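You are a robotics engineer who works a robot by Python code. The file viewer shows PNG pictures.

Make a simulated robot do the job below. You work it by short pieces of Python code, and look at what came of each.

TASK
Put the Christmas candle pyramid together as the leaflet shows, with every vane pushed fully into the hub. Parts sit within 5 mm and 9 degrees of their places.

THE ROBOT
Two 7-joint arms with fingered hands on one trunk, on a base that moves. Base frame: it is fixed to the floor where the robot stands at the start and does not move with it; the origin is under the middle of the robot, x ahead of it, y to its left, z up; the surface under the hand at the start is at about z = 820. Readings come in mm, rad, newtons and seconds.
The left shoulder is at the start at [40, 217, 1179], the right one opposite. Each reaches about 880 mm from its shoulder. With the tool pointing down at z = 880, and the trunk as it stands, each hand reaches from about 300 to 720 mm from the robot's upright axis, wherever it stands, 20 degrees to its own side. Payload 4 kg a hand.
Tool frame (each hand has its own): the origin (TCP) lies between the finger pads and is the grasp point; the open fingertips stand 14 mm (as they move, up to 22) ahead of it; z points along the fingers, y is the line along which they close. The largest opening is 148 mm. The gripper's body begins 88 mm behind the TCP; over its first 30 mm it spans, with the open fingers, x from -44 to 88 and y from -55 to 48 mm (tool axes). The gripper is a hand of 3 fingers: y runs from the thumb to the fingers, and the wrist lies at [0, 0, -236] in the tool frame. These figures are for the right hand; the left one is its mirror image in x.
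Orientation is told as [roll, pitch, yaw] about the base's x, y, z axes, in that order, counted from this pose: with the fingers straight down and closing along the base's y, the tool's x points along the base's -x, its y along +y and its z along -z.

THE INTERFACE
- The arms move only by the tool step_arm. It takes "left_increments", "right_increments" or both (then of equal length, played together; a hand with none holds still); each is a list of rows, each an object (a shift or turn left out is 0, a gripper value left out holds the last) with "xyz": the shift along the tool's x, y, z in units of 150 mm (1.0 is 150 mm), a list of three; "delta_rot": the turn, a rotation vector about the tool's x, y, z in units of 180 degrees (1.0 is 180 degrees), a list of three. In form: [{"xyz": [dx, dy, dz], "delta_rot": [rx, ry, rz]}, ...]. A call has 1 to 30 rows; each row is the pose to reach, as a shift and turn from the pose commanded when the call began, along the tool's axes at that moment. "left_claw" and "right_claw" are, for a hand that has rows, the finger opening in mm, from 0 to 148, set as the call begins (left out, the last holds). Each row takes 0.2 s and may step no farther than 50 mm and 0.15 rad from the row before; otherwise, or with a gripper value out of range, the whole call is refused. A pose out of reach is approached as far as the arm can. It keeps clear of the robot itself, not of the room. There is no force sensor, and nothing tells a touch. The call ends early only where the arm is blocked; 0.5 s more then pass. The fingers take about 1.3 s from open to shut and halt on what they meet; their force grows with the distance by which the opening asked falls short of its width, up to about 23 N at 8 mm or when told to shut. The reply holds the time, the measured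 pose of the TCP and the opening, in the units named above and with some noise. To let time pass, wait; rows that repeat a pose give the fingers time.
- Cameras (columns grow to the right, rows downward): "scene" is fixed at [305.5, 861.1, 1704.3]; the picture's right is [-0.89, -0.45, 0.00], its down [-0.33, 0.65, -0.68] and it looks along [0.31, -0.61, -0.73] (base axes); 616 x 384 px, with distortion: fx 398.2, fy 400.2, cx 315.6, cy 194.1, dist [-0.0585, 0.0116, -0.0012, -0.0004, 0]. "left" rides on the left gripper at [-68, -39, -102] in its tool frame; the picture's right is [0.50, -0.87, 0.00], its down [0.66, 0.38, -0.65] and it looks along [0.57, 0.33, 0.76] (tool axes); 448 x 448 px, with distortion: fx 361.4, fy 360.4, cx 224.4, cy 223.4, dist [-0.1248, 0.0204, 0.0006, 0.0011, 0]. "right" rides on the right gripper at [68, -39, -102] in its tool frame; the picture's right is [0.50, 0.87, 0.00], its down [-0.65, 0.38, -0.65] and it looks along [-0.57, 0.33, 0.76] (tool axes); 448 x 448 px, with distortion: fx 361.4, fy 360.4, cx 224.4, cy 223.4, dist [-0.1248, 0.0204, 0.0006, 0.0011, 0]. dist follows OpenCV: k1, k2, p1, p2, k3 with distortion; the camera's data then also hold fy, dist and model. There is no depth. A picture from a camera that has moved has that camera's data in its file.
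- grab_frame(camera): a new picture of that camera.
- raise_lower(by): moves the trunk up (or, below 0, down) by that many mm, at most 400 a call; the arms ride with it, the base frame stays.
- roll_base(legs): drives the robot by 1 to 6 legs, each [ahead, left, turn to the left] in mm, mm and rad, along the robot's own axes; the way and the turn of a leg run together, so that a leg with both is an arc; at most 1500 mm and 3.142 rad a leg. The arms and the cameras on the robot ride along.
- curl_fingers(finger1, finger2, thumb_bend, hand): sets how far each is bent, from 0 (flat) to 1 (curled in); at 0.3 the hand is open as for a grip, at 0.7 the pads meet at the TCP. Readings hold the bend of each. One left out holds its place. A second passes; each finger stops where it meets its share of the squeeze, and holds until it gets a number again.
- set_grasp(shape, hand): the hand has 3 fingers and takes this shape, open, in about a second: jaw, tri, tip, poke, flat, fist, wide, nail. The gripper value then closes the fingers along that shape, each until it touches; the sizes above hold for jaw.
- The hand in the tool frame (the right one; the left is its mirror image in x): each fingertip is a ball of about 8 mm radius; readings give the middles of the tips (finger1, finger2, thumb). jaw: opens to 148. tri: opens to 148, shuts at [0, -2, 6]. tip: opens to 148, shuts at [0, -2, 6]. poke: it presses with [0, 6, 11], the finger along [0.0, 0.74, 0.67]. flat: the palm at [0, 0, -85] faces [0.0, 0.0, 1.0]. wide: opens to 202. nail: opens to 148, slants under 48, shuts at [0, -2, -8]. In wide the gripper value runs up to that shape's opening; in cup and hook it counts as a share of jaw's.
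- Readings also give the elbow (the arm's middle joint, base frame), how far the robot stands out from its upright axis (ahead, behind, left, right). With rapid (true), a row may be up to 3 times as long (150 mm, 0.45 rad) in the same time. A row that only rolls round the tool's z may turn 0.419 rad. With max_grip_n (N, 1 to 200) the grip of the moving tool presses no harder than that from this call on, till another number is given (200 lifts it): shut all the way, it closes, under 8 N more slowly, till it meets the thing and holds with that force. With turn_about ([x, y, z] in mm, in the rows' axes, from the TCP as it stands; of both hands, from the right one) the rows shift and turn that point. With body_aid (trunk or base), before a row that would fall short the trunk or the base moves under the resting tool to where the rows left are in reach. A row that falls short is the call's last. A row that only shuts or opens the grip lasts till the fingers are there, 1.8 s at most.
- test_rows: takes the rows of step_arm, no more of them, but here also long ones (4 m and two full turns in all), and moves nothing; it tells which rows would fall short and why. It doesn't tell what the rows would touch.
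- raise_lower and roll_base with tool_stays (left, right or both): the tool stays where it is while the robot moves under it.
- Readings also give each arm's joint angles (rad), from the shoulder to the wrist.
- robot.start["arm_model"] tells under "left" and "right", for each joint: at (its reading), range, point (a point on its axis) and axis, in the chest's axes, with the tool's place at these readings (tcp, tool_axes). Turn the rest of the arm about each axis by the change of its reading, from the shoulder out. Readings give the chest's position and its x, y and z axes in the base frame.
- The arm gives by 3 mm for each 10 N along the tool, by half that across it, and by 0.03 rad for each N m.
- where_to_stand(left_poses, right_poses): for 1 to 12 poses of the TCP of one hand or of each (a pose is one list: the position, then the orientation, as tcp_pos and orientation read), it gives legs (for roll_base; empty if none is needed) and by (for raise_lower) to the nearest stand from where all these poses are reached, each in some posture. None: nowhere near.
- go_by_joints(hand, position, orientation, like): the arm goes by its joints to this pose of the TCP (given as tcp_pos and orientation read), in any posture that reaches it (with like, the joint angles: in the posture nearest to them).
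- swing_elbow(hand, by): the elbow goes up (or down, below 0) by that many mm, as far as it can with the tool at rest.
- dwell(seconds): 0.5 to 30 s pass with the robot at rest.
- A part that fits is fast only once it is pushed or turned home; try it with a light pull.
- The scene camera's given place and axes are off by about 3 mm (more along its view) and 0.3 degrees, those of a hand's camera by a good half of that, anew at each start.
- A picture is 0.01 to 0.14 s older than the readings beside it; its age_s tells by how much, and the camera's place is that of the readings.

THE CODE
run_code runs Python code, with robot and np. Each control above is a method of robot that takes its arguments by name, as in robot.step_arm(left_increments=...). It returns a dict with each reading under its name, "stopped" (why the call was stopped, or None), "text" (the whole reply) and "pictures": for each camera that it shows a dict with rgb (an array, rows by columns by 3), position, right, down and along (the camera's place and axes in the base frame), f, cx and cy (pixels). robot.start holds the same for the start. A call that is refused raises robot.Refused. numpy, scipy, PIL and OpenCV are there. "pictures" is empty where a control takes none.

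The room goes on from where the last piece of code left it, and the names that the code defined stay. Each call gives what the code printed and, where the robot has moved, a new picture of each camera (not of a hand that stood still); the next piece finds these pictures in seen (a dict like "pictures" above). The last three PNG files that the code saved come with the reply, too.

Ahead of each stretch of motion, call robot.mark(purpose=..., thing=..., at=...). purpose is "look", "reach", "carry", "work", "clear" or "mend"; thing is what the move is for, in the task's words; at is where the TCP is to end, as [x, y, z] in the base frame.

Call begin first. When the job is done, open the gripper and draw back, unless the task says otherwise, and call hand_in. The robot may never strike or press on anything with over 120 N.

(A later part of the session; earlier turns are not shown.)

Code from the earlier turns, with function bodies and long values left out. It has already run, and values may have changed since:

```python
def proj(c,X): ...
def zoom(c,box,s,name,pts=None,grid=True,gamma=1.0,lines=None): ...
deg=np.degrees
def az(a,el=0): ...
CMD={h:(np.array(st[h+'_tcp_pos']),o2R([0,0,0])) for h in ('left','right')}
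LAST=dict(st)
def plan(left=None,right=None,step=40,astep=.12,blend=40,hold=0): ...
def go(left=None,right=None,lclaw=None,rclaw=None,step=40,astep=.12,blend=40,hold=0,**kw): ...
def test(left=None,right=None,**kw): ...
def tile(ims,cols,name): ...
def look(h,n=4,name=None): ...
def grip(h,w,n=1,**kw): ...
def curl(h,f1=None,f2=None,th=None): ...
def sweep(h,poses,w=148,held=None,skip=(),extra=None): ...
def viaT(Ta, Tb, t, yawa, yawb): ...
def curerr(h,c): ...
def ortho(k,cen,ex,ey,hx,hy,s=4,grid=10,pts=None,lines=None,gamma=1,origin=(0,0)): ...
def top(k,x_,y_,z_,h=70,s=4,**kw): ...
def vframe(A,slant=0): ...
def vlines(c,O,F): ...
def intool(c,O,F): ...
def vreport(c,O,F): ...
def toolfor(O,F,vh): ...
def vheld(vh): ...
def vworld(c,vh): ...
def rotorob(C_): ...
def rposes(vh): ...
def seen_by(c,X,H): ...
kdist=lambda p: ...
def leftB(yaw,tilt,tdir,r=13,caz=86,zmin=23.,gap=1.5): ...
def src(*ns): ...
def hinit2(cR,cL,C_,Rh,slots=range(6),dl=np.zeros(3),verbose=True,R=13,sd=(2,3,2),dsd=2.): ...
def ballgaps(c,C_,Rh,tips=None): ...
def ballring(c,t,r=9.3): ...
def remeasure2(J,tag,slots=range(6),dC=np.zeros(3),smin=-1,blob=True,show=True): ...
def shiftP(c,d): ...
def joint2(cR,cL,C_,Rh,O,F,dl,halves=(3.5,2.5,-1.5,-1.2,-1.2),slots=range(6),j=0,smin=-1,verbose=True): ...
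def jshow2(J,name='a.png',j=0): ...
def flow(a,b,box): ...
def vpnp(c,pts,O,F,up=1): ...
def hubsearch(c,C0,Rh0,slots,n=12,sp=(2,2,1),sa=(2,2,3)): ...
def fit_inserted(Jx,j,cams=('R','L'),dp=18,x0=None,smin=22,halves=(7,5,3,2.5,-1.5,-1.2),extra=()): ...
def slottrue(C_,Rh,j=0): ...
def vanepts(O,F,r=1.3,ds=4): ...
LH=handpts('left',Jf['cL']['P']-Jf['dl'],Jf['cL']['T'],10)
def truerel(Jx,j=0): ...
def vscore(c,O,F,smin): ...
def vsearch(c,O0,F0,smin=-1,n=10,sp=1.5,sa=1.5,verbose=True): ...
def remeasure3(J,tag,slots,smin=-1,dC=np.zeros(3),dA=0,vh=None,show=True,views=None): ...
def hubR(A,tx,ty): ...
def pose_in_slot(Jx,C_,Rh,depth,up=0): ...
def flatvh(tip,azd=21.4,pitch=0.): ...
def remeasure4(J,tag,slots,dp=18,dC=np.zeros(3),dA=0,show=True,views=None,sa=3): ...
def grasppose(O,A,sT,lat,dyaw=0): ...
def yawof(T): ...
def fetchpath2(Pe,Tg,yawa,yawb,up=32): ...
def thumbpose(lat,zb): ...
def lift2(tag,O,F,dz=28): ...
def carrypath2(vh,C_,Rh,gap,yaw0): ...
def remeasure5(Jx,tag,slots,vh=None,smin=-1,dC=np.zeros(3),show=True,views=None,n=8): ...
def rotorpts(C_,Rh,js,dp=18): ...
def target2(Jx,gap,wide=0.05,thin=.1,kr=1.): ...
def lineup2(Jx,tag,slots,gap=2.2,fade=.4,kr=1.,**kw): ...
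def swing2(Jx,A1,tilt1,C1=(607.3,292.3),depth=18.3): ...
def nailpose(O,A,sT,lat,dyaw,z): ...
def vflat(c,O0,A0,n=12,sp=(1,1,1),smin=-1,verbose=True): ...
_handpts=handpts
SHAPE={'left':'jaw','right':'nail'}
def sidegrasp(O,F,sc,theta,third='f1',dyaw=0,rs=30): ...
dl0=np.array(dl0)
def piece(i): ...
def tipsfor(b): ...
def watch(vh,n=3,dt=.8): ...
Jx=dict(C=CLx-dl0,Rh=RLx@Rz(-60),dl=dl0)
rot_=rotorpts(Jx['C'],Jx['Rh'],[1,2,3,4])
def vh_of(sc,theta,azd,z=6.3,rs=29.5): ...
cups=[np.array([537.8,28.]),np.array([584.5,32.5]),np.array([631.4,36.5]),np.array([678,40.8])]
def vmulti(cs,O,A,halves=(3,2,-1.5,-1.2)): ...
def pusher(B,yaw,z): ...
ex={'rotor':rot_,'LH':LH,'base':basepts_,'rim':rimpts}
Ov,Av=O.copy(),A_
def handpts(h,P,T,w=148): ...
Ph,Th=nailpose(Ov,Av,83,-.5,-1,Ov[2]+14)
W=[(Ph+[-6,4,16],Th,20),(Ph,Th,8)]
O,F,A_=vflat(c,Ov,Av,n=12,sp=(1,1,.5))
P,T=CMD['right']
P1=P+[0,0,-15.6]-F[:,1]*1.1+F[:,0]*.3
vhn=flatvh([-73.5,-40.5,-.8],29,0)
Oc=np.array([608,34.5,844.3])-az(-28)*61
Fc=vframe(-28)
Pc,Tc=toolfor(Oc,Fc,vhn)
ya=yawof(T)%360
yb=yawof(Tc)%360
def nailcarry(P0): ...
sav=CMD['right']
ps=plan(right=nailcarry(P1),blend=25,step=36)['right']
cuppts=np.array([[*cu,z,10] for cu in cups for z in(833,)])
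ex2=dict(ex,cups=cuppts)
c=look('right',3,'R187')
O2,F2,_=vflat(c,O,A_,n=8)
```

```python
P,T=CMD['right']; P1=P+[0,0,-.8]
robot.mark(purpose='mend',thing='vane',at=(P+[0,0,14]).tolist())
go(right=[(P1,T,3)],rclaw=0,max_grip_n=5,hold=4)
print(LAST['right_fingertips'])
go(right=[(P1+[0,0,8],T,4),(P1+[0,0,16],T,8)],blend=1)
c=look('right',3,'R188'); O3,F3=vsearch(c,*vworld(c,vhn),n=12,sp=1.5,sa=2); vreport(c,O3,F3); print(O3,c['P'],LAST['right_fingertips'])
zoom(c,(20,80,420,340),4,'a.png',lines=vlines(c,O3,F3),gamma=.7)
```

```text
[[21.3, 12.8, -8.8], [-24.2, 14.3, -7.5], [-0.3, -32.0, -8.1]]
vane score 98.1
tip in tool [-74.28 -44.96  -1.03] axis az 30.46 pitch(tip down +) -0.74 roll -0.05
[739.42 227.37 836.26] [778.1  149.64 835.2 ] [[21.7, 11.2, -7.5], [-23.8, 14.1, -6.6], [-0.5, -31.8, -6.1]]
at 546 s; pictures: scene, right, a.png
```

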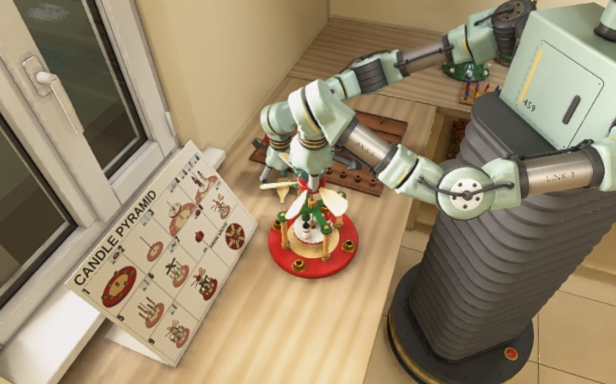

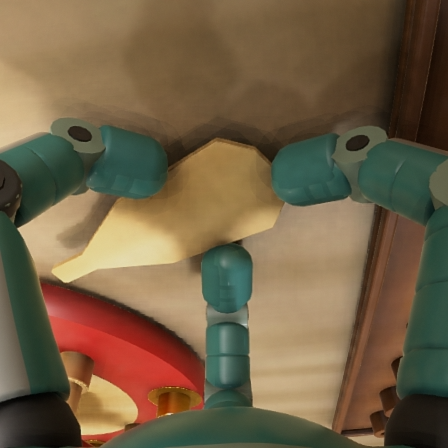

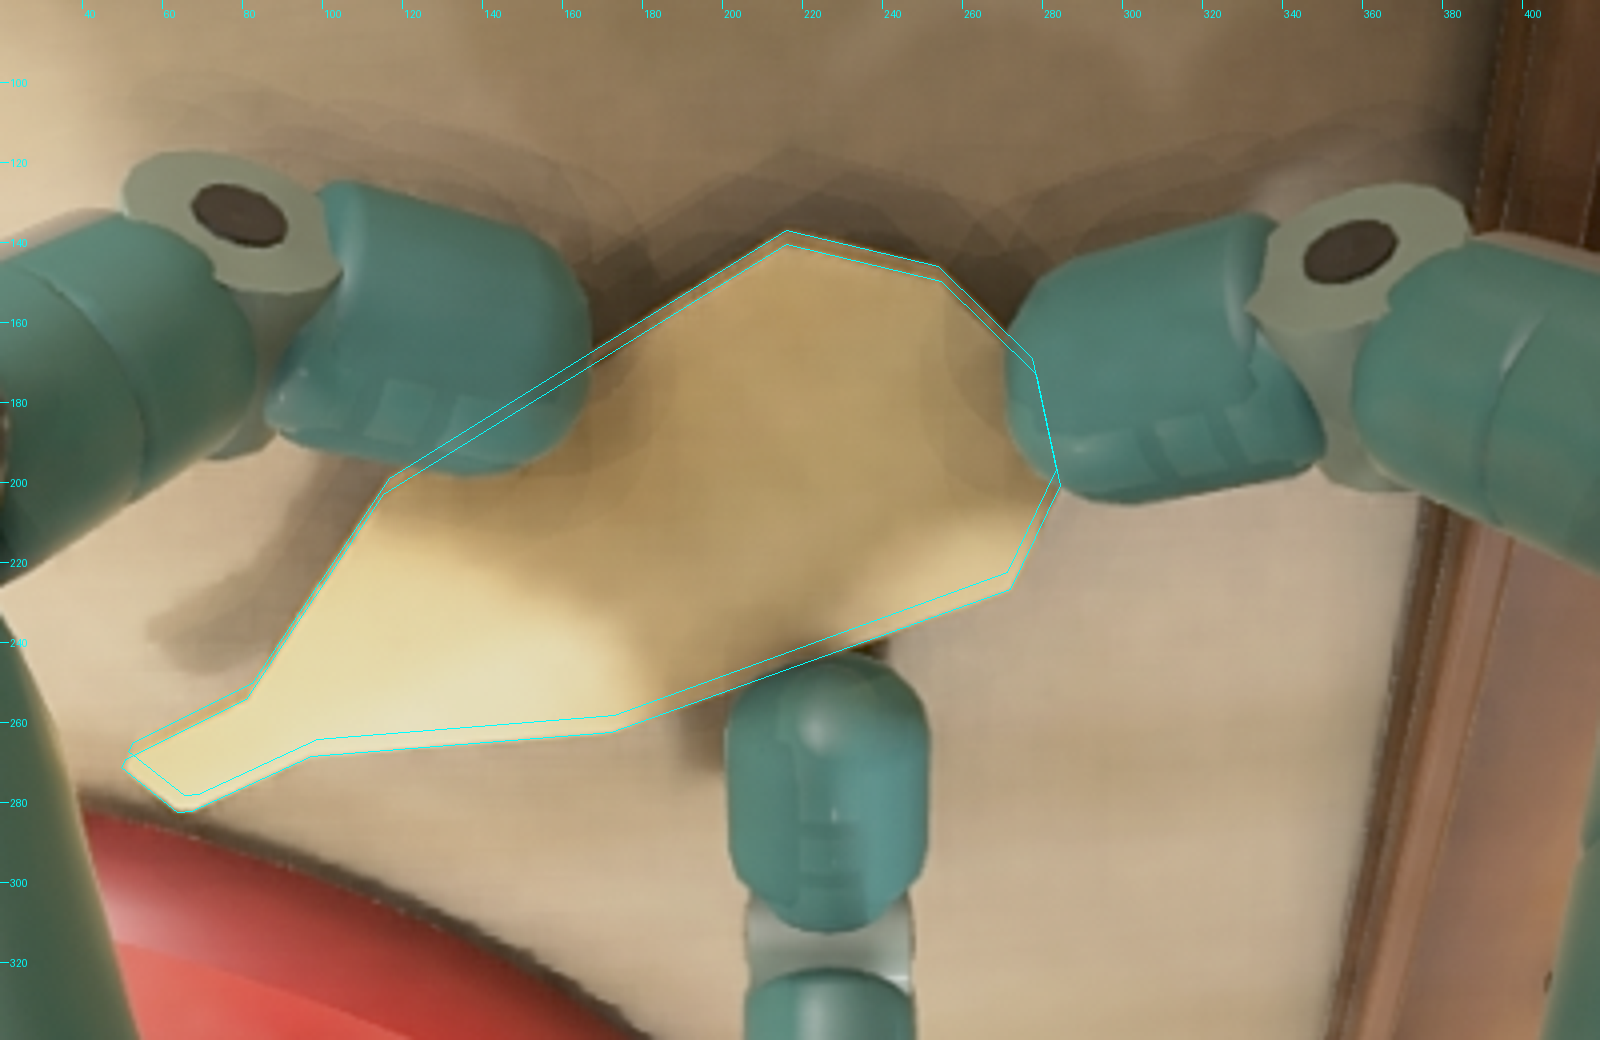

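```python
vhn=intool(c,O3,F3); vhn=flatvh(vhn[0],30.5,0)
Pc,Tc=toolfor(Oc,Fc,vhn); P,T=CMD['right']; ya=yawof(T)%360; yb=yawof(Tc)%360; print(Pc,yb)
W=[(np.r_[P[:2]+[-8,0],855],T,16),(np.array([715,140,867.]),viaT(T,Tc,.6,ya,yb)),(np.array([647,110,867.]),viaT(T,Tc,.95,ya,yb)),(Pc+[0,6,20],Tc),(Pc+[0,0,4],Tc,10)]
ps=plan(right=W,blend=25,step=36)['right']; print(len(ps))
sweep('right',ps,w=42,held=vheld(vhn),skip=('santa','tree','snow','disc','shaft'),extra=ex2)
robot.mark(purpose='mend',thing='vane',at=Pc.tolist())
go(right=W,blend=25,step=36)
c=look('right',3,'R189'); O3,F3=vsearch(c,*vworld(c,vhn),n=12,sp=1.5,sa=2); vreport(c,O3,F3); print(O3,c['P'],LAST['right_fingertips'])
cl=[proj(c,np.c_[cu+10*np.c_[np.cos(np.linspace(0,6.3,30)),np.sin(np.linspace(0,6.3,30))],np.full(30,843)]) for cu in cups]
zoom(c,(0,40,448,400),4,'a.png',lines=vlines(c,O3,F3)+cl,gamma=.7)
```

```text
[630.32  21.47 843.27] 182.5
12
closest [('cups', (np.float64(3.2), 11)), ('cs_a', (np.float64(11.3), 5)), ('rim', (np.float64(12.2), 11)), ('base', (np.float64(17.2), 2)), ('cand2', (np.float64(24.2), 1))] of 12
vane score 98.0
tip in tool [-74.39 -44.54  -2.08] axis az 29.85 pitch(tip down +) -1.43 roll -0.37
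[555.68  63.93 851.01] [631.89  22.59 848.68] [[23.3, 11.0, -8.1], [-24.7, 13.2, -7.6], [-0.5, -31.8, -6.1]]
at 549 s; pictures: scene, right, a.png
```

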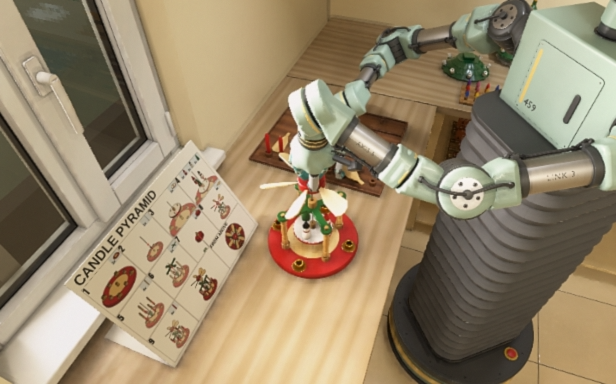

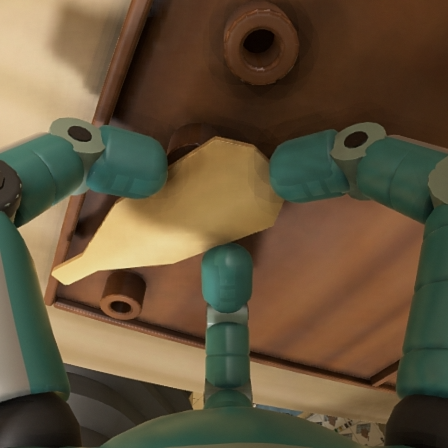

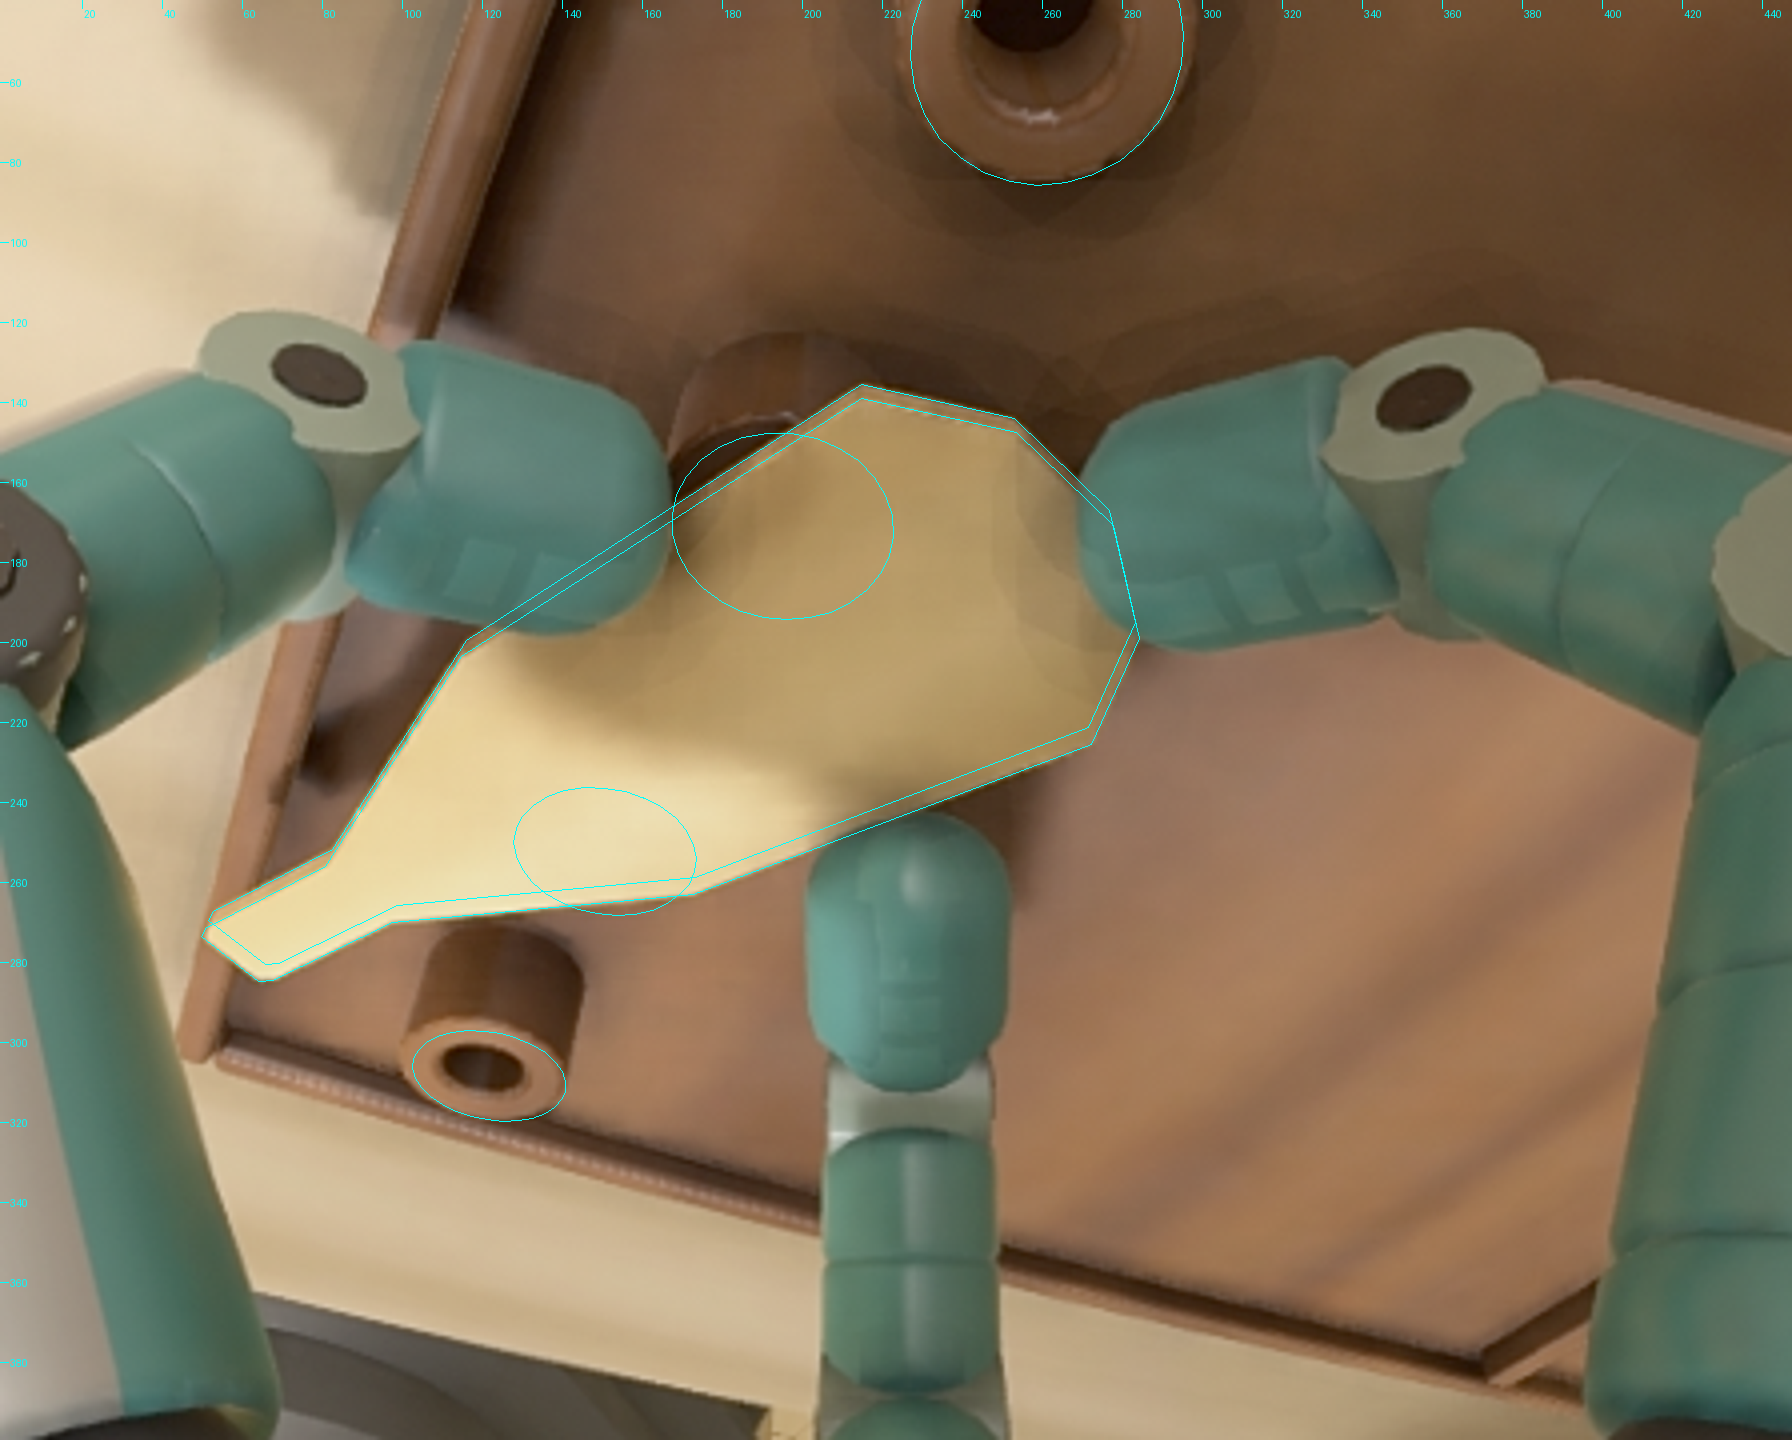

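```python
P,T=CMD['right']; P1=P+[-.8,-.6,-5.6]
robot.mark(purpose='mend',thing='vane',at=P1.tolist())
go(right=[(P1,T,2.5)])
c=look('right',2,'R190'); O3,F3=vsearch(c,*vworld(c,intool(R189,O3,F3)),n=8,sp=1,sa=1.5); vreport(c,O3,F3); print(O3,c['P'])
grip('right',60,max_grip_n=8)
c=look('right',3,'R191'); O,F=vsearch(c,O3,F3,n=10,sp=1.5,sa=1.5); vreport(c,O,F); print(O,deg(F[2,:2]),c['P'])
zoom(c,(20,80,420,340),4,'a.png',lines=vlines(c,O,F),gamma=.7)
```

```text
vane score 98.6
tip in tool [-74.37 -44.6   -1.71] axis az 29.93 pitch(tip down +) -1.08 roll -0.15
[553.21  63.03 844.57] [629.35  21.54 842.51]
right width 59.9 [[32.8, 18.3, -1.3], [-33.2, 19.6, -1.2], [-0.4, -38.1, -0.9]] [0.55, 0.55, 0.45] t 551.5
vane score 119.4
tip in tool [-75.18 -43.05  -0.9 ] axis az 29.03 pitch(tip down +) 0.24 roll 0.1
[551.21  61.96 843.74] [-0.02 -0.04] [628.15  22.15 842.44]
at 552 s; pictures: scene, right, a.png
```

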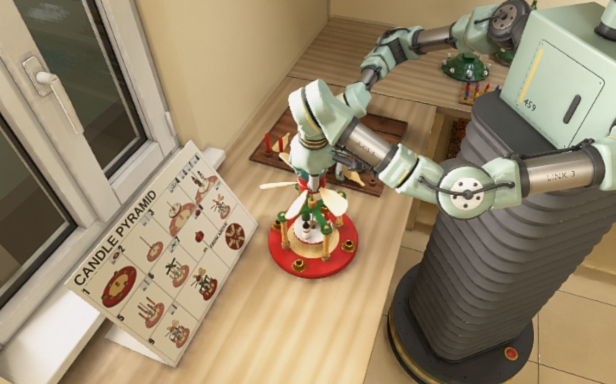

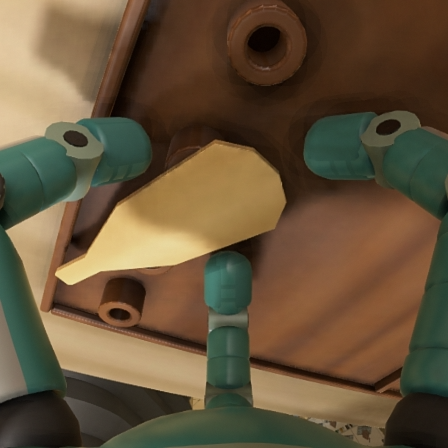

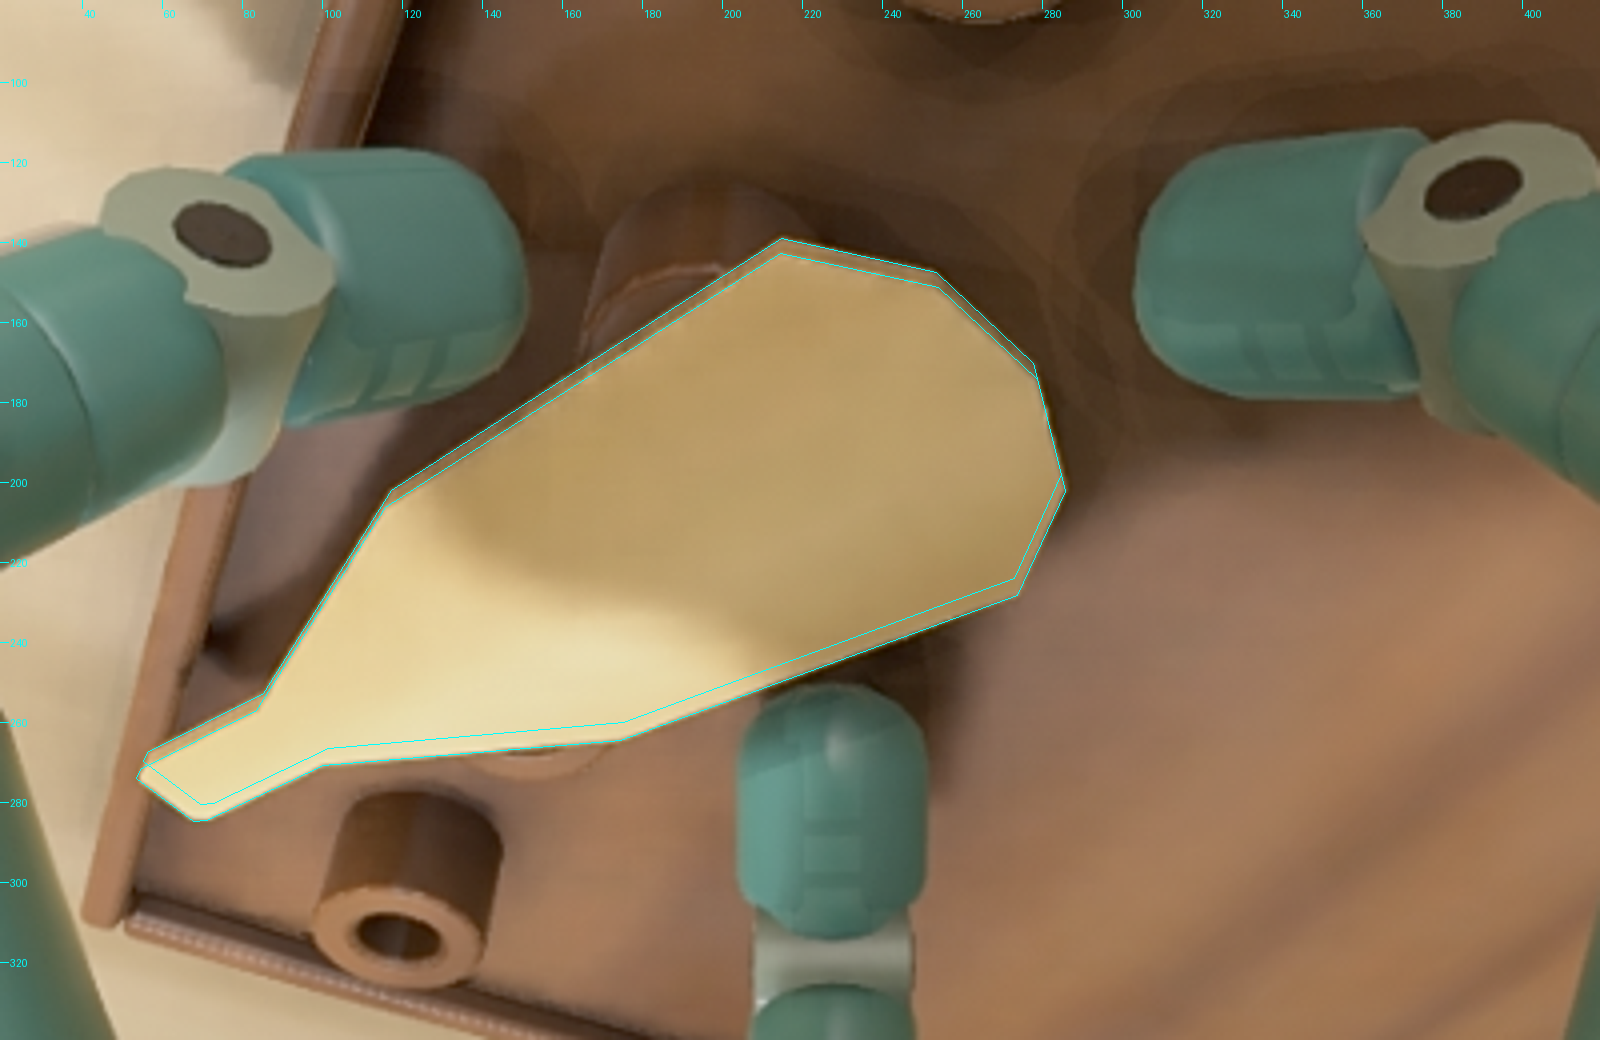

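```python
A_=deg(np.arctan2(F[1,0],F[0,0])); O,F,A_=vflat(c,O,A_,n=4,sp=(.3,.3,.3)); SHAPE['right']='jaw'
Pg,Tg=grasppose(O,A_,76.5,.3,-1.5); Pg[2]=O[2]+6.2
d=(CMD['right'][0]-c['P'])+.3*curerr('right',c); print(d,Pg)
robot.mark(purpose='reach',thing='vane',at=(Pg+d).tolist())
curl('right',.475,.54,.545)
go(right=[(Pg+d,Tg,5)],astep=.08)
c=look('right',3,'R192'); O,F,A_=vflat(c,O,A_,n=8,sp=(.7,.7,.4)); vreport(c,O,F); print(c['P'])
print([(F.T@(c['P']+c['T']@np.array(t)-O)).round(1).tolist() for t in LAST['right_fingertips']])
```

```text
flat score 119.4 [551.22  61.96 843.75] -26.58
[ 1.02 -0.92 -0.56] [619.77  28.   849.95]
right width 54.8 [[37.1, 22.3, 2.1], [-28.7, 16.1, 2.5], [-0.5, -36.9, 6.6]] [0.52, 0.57, 0.54] t 552.9
flat score 121.4 [552.43  62.38 844.41] -26.6
tip in tool [-67.57 -35.9    6.75] axis az 28.52 pitch(tip down +) 0.02 roll -0.24
[621.16  28.75 851.14]
[[126.8, -0.4, 0.5], [56.9, -31.8, 0.5], [58.5, 32.9, 0.3]]
at 554 s; pictures: scene, right
```

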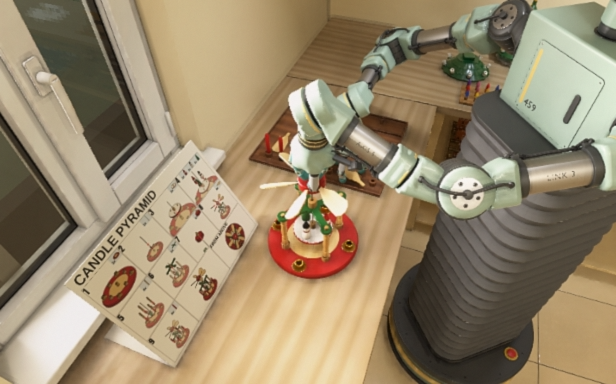

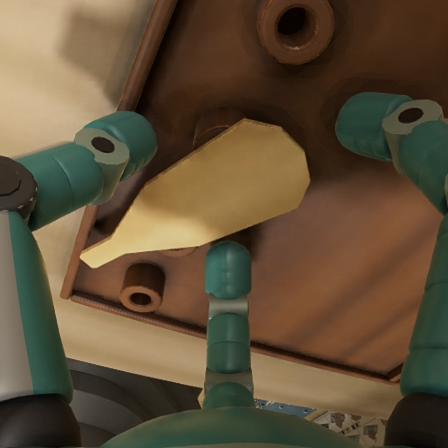

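```python
P,T=CMD['right']; P1=P+[0,0,-1.0]
robot.mark(purpose='reach',thing='vane',at=P1.tolist())
go(right=[(P1,T,3)])
curl('right',.52,.61,.597)
c=look('right',3,'R193'); O,F=vsearch(c,O,F,n=12,sp=1,sa=1.5); vreport(c,O,F); print(c['P'])
print([(F.T@(c['P']+c['T']@np.array(t)-O)).round(1).tolist() for t in LAST['right_fingertips']])
zoom(c,(60,90,360,290),5,'a.png',lines=vlines(c,O,F))
```

```text
right width 46.0 [[35.6, 21.0, 6.0], [-24.7, 15.2, 7.1], [0.3, -27.0, 7.1]] [0.52, 0.58, 0.61] t 556.3
vane score 101.3
tip in tool [-66.81 -34.25   5.47] axis az 27.12 pitch(tip down +) 0.05 roll -0.42
[620.6   29.03 850.24]
[[116.3, -2.5, -0.7], [60.0, -24.8, -1.9], [63.0, 24.1, -1.5]]
at 556 s; pictures: scene, right, a.png
```

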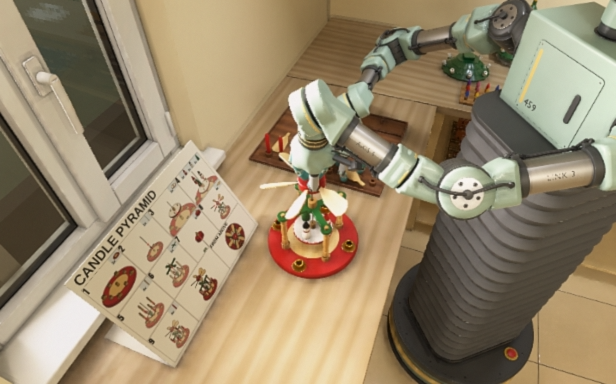

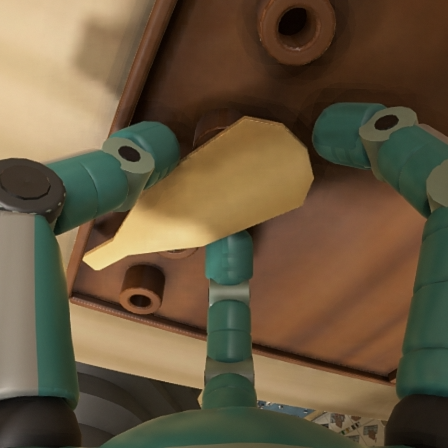

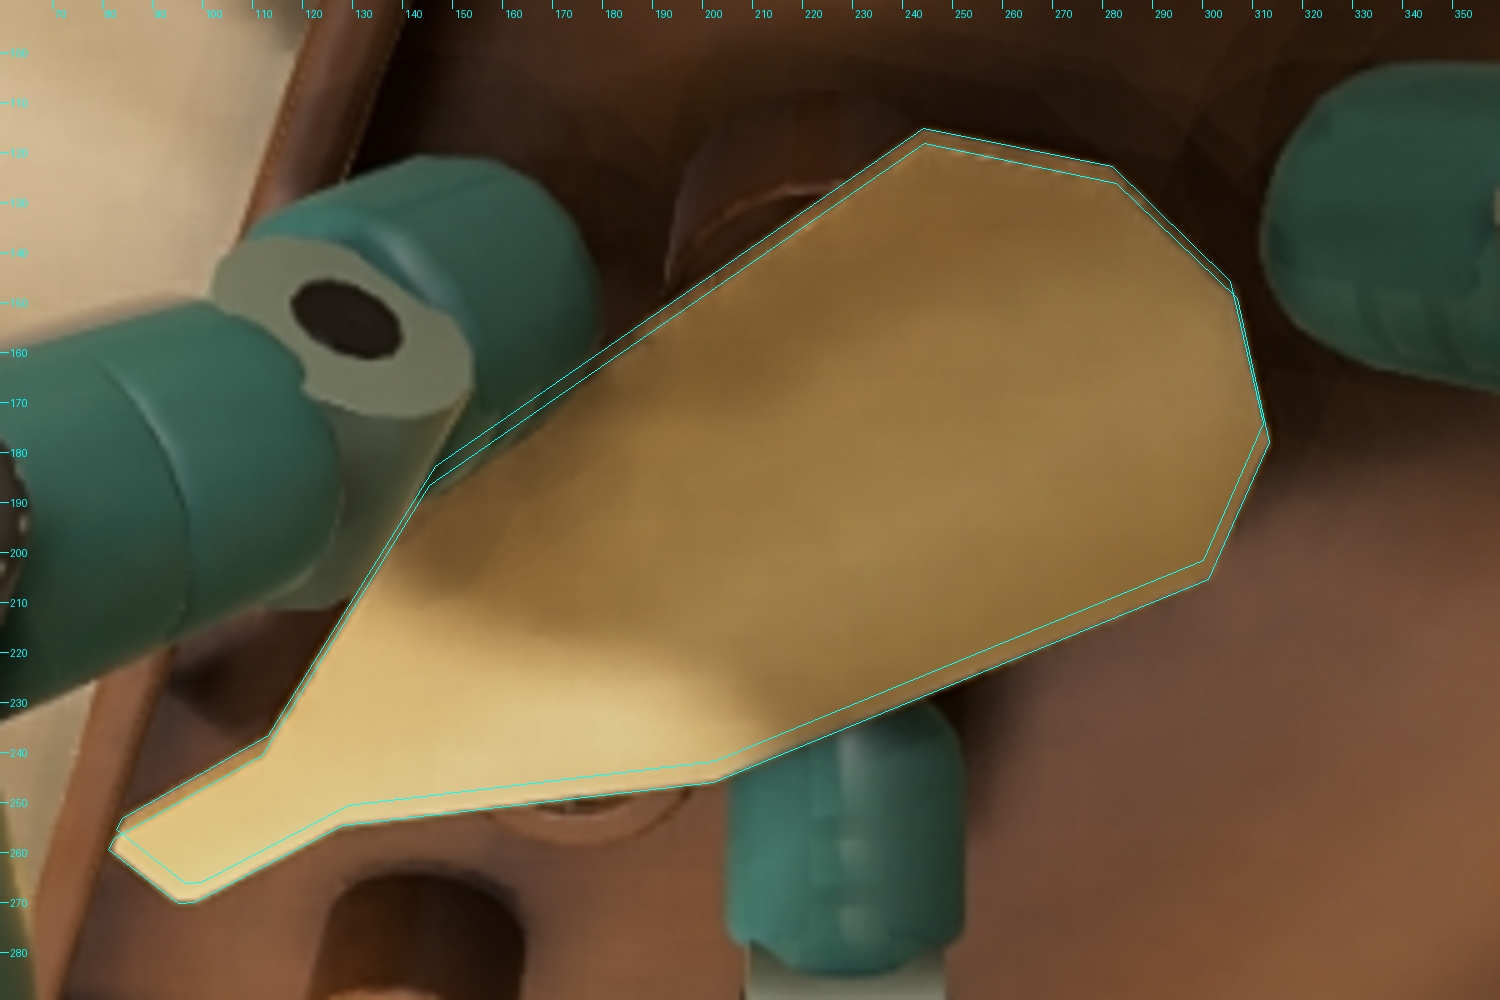

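```python
vh=lift2(194,O,F,dz=22); vh=watch(vh,2); print(LAST['right_bend'])
cL=look('left',3,'L194'); CLx,RLx=hubsearch(cL,Jx['C']+dl0,Jx['Rh'],[5],n=10,sp=(1,1.5,.7),sa=(1,1,1.5))
Jx=dict(C=CLx-dl0,Rh=RLx,dl=dl0)
yaw0=yawof(CMD['right'][1])%360
W=carrypath2(vh,Jx['C'],Jx['Rh'],7.0,yaw0); print([w[0] for w in W])
P,T=CMD['right']; Pe,Te=W[-1][:2]; yb=yawof(Te)%360; Pv=W[-2][0]
W=[(P+[-2,10,70],viaT(T,Te,.35,yaw0,yb)),(np.array([620,65,1025.]),viaT(T,Te,.8,yaw0,yb)),(Pv,Te),(Pe,Te,14)]
ps=plan(right=W,blend=35,astep=.11,step=34)['right']
sweep('right',ps,w=[70,42,40],skip=('santa','tree','snow','disc','shaft'),extra={'rotor':rot_,'LH':LH})
sweep('right',ps[:-2],w=[70,42,40],held=vheld(vh),skip=('santa','tree','snow','disc','shaft'),extra={'rotor':rot_,'LH':LH})
r=test(right=W,blend=35,astep=.11,step=34)
```

```text
vane score 101.9
tip in tool [-66.81 -34.25   5.47] axis az 27.13 pitch(tip down +) 0.04 roll -0.45
vane score 96.0
tip in tool [-66.76 -33.38   5.38] axis az 26.1 pitch(tip down +) -0.31 roll -1.83
[[35.6, 21.0, 6.0], [-23.7, 15.2, 7.3], [0.3, -28.5, 6.7]] [[115.8, -3.8, -0.1], [60.0, -24.6, -2.4], [62.4, 25.1, -0.2]]
None tip in tool [-66.76 -33.37   5.37] axis az 26.09 pitch(tip down +) -0.29 roll -1.76
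None tip in tool [-66.75 -33.37   5.36] axis az 26.1 pitch(tip down +) -0.31 roll -1.75
[0.52, 0.59, 0.59]
score 68.9 80 hub [ 609.4  288.2 1045.9] az 275.3 tilt [2.6 2.9]
[array([620.95,  59.75, 972.54]), array([ 621.09,   92.43, 1050.18]), array([ 621.24,  126.09, 1074.69]), array([ 615.89,  180.21, 1064.44])]
closest [('LH', (np.float64(49.9), 16)), ('hub', (np.float64(52.5), 16)), ('rotor', (np.float64(59.1), 16)), ('cand1', (np.float64(67.1), 0)), ('pa', (np.float64(74.0), 16))] of 17
closest [('hub', (np.float64(19.7), 14)), ('rotor', (np.float64(41.1), 14)), ('LH', (np.float64(57.5), 14)), ('cand1', (np.float64(67.1), 0)), ('cross', (np.float64(79.6), 14))] of 15
17 rows: every row is in reach
right fingertips at the last pose, as now bent (base frame): [[620.0, 138.0, 1064.0], [598.0, 190.0, 1043.0], [639.0, 196.0, 1072.0]]
at 558 s; pictures: scene, right, a.png
```

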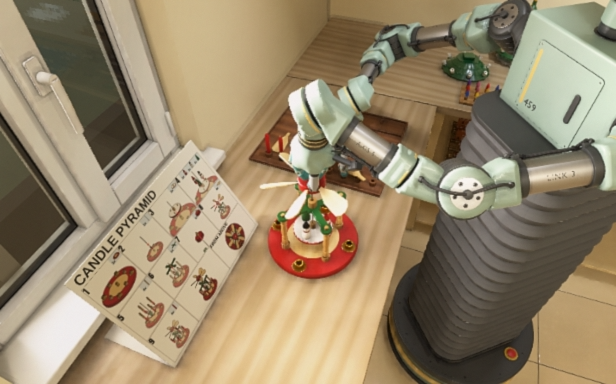

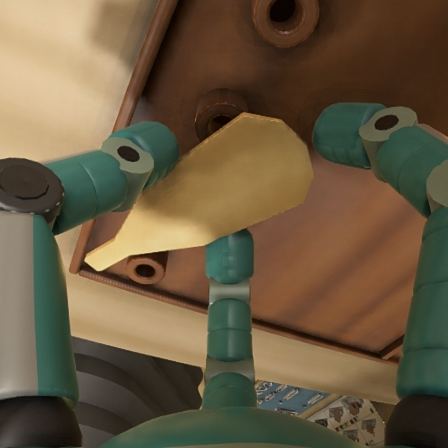

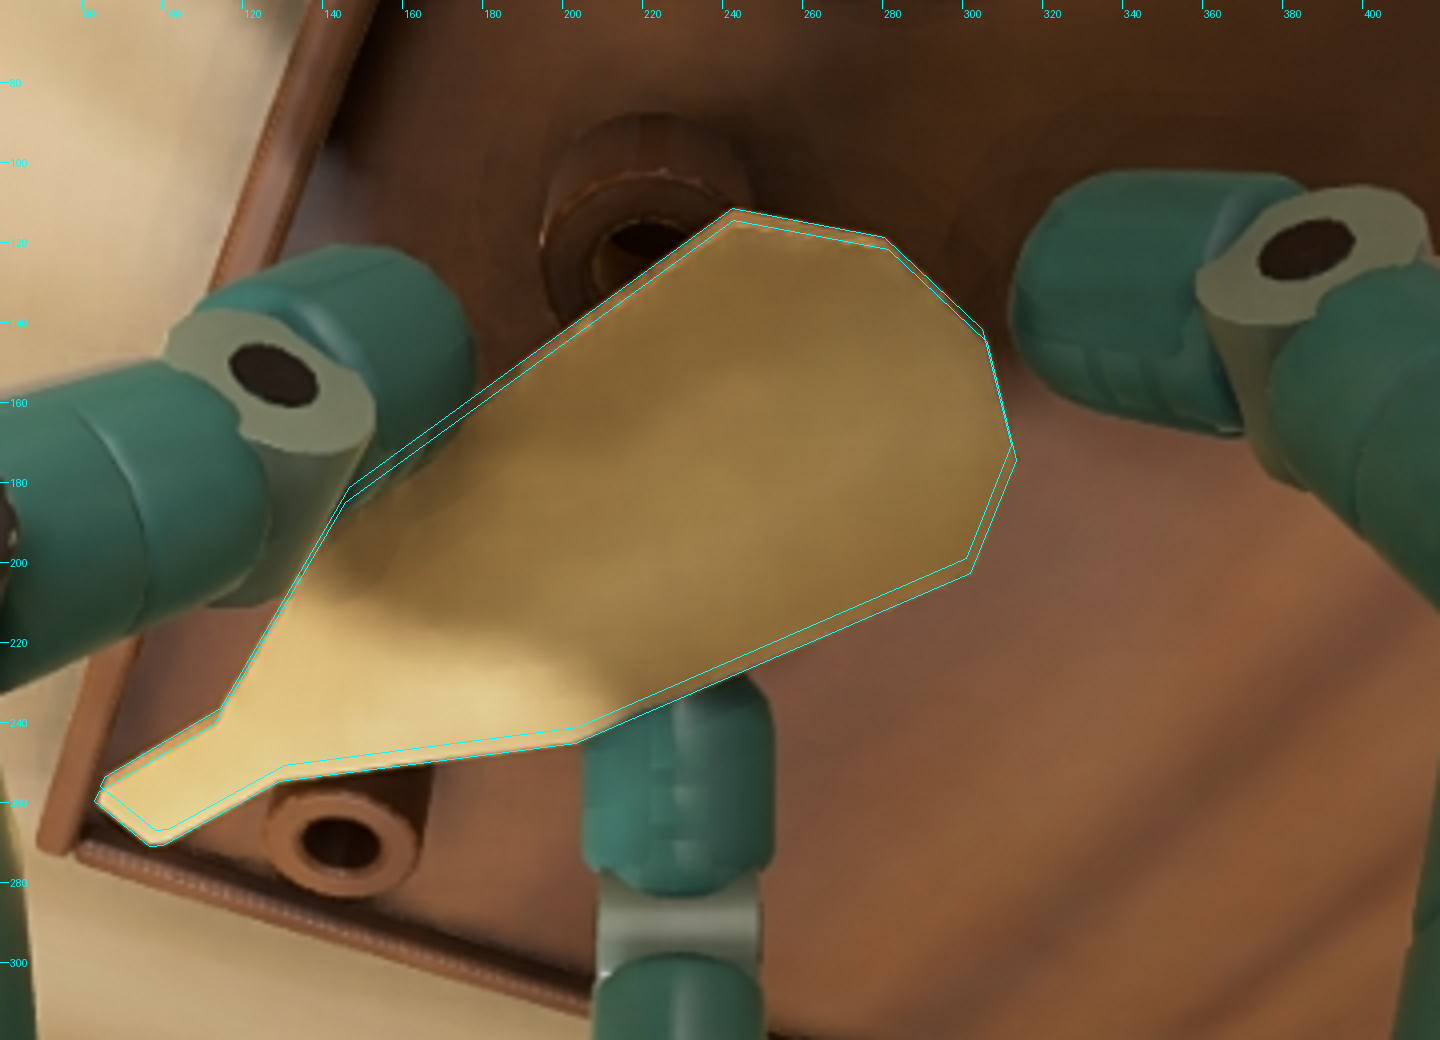

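```python
robot.mark(purpose='carry',thing='vane',at=W[-1][0].tolist())
go(right=W,blend=35,astep=.11,step=34)
J=remeasure5(Jx,195,[0,5],vh=vh)
```

```text
vane score 80.9
score 53.7 60 hub [ 609.5  288.1 1045.9] az 276.9 tilt [2.6 2.8]
hub in right cam 31.8 [ 608.8  289.4 1047.9]
n [97, 6, 59, 75] slot pts [31, 14] rms [0.63, 1.97, 0.78, 0.57] dl [ 0.6 -1.8 -0.6]
hub [ 608.9  289.9 1046.7] az 275.1 tilt [2.4 2.8] vane az 275.5 line offset -0.9
tip in slot [gap,wide,thin] [ 4.31 -1.26 -0.7 ] +- [0.12 0.14 0.15] [roll,pitch,yaw] [ 0.3 -5.   3.7] +- [0.4 0.3 0.2]
tip in tool [-66.79 -33.38   5.2 ] axis az 26.09 pitch(tip down +) -0.22 roll -1.23
TRUE tip [ 4.15 -1.51 -1.06] mouth [ 0.   -1.53 -1.06] rot [ 0.4 -0.   0.2] vane elev 8.7
balls [(157, np.float64(27.8), np.float64(0.7)), (84, np.float64(29.7), np.float64(0.7)), (119, np.float64(24.5), np.float64(14.2))] t 561.7
at 562 s; pictures: scene, right, a.png
```

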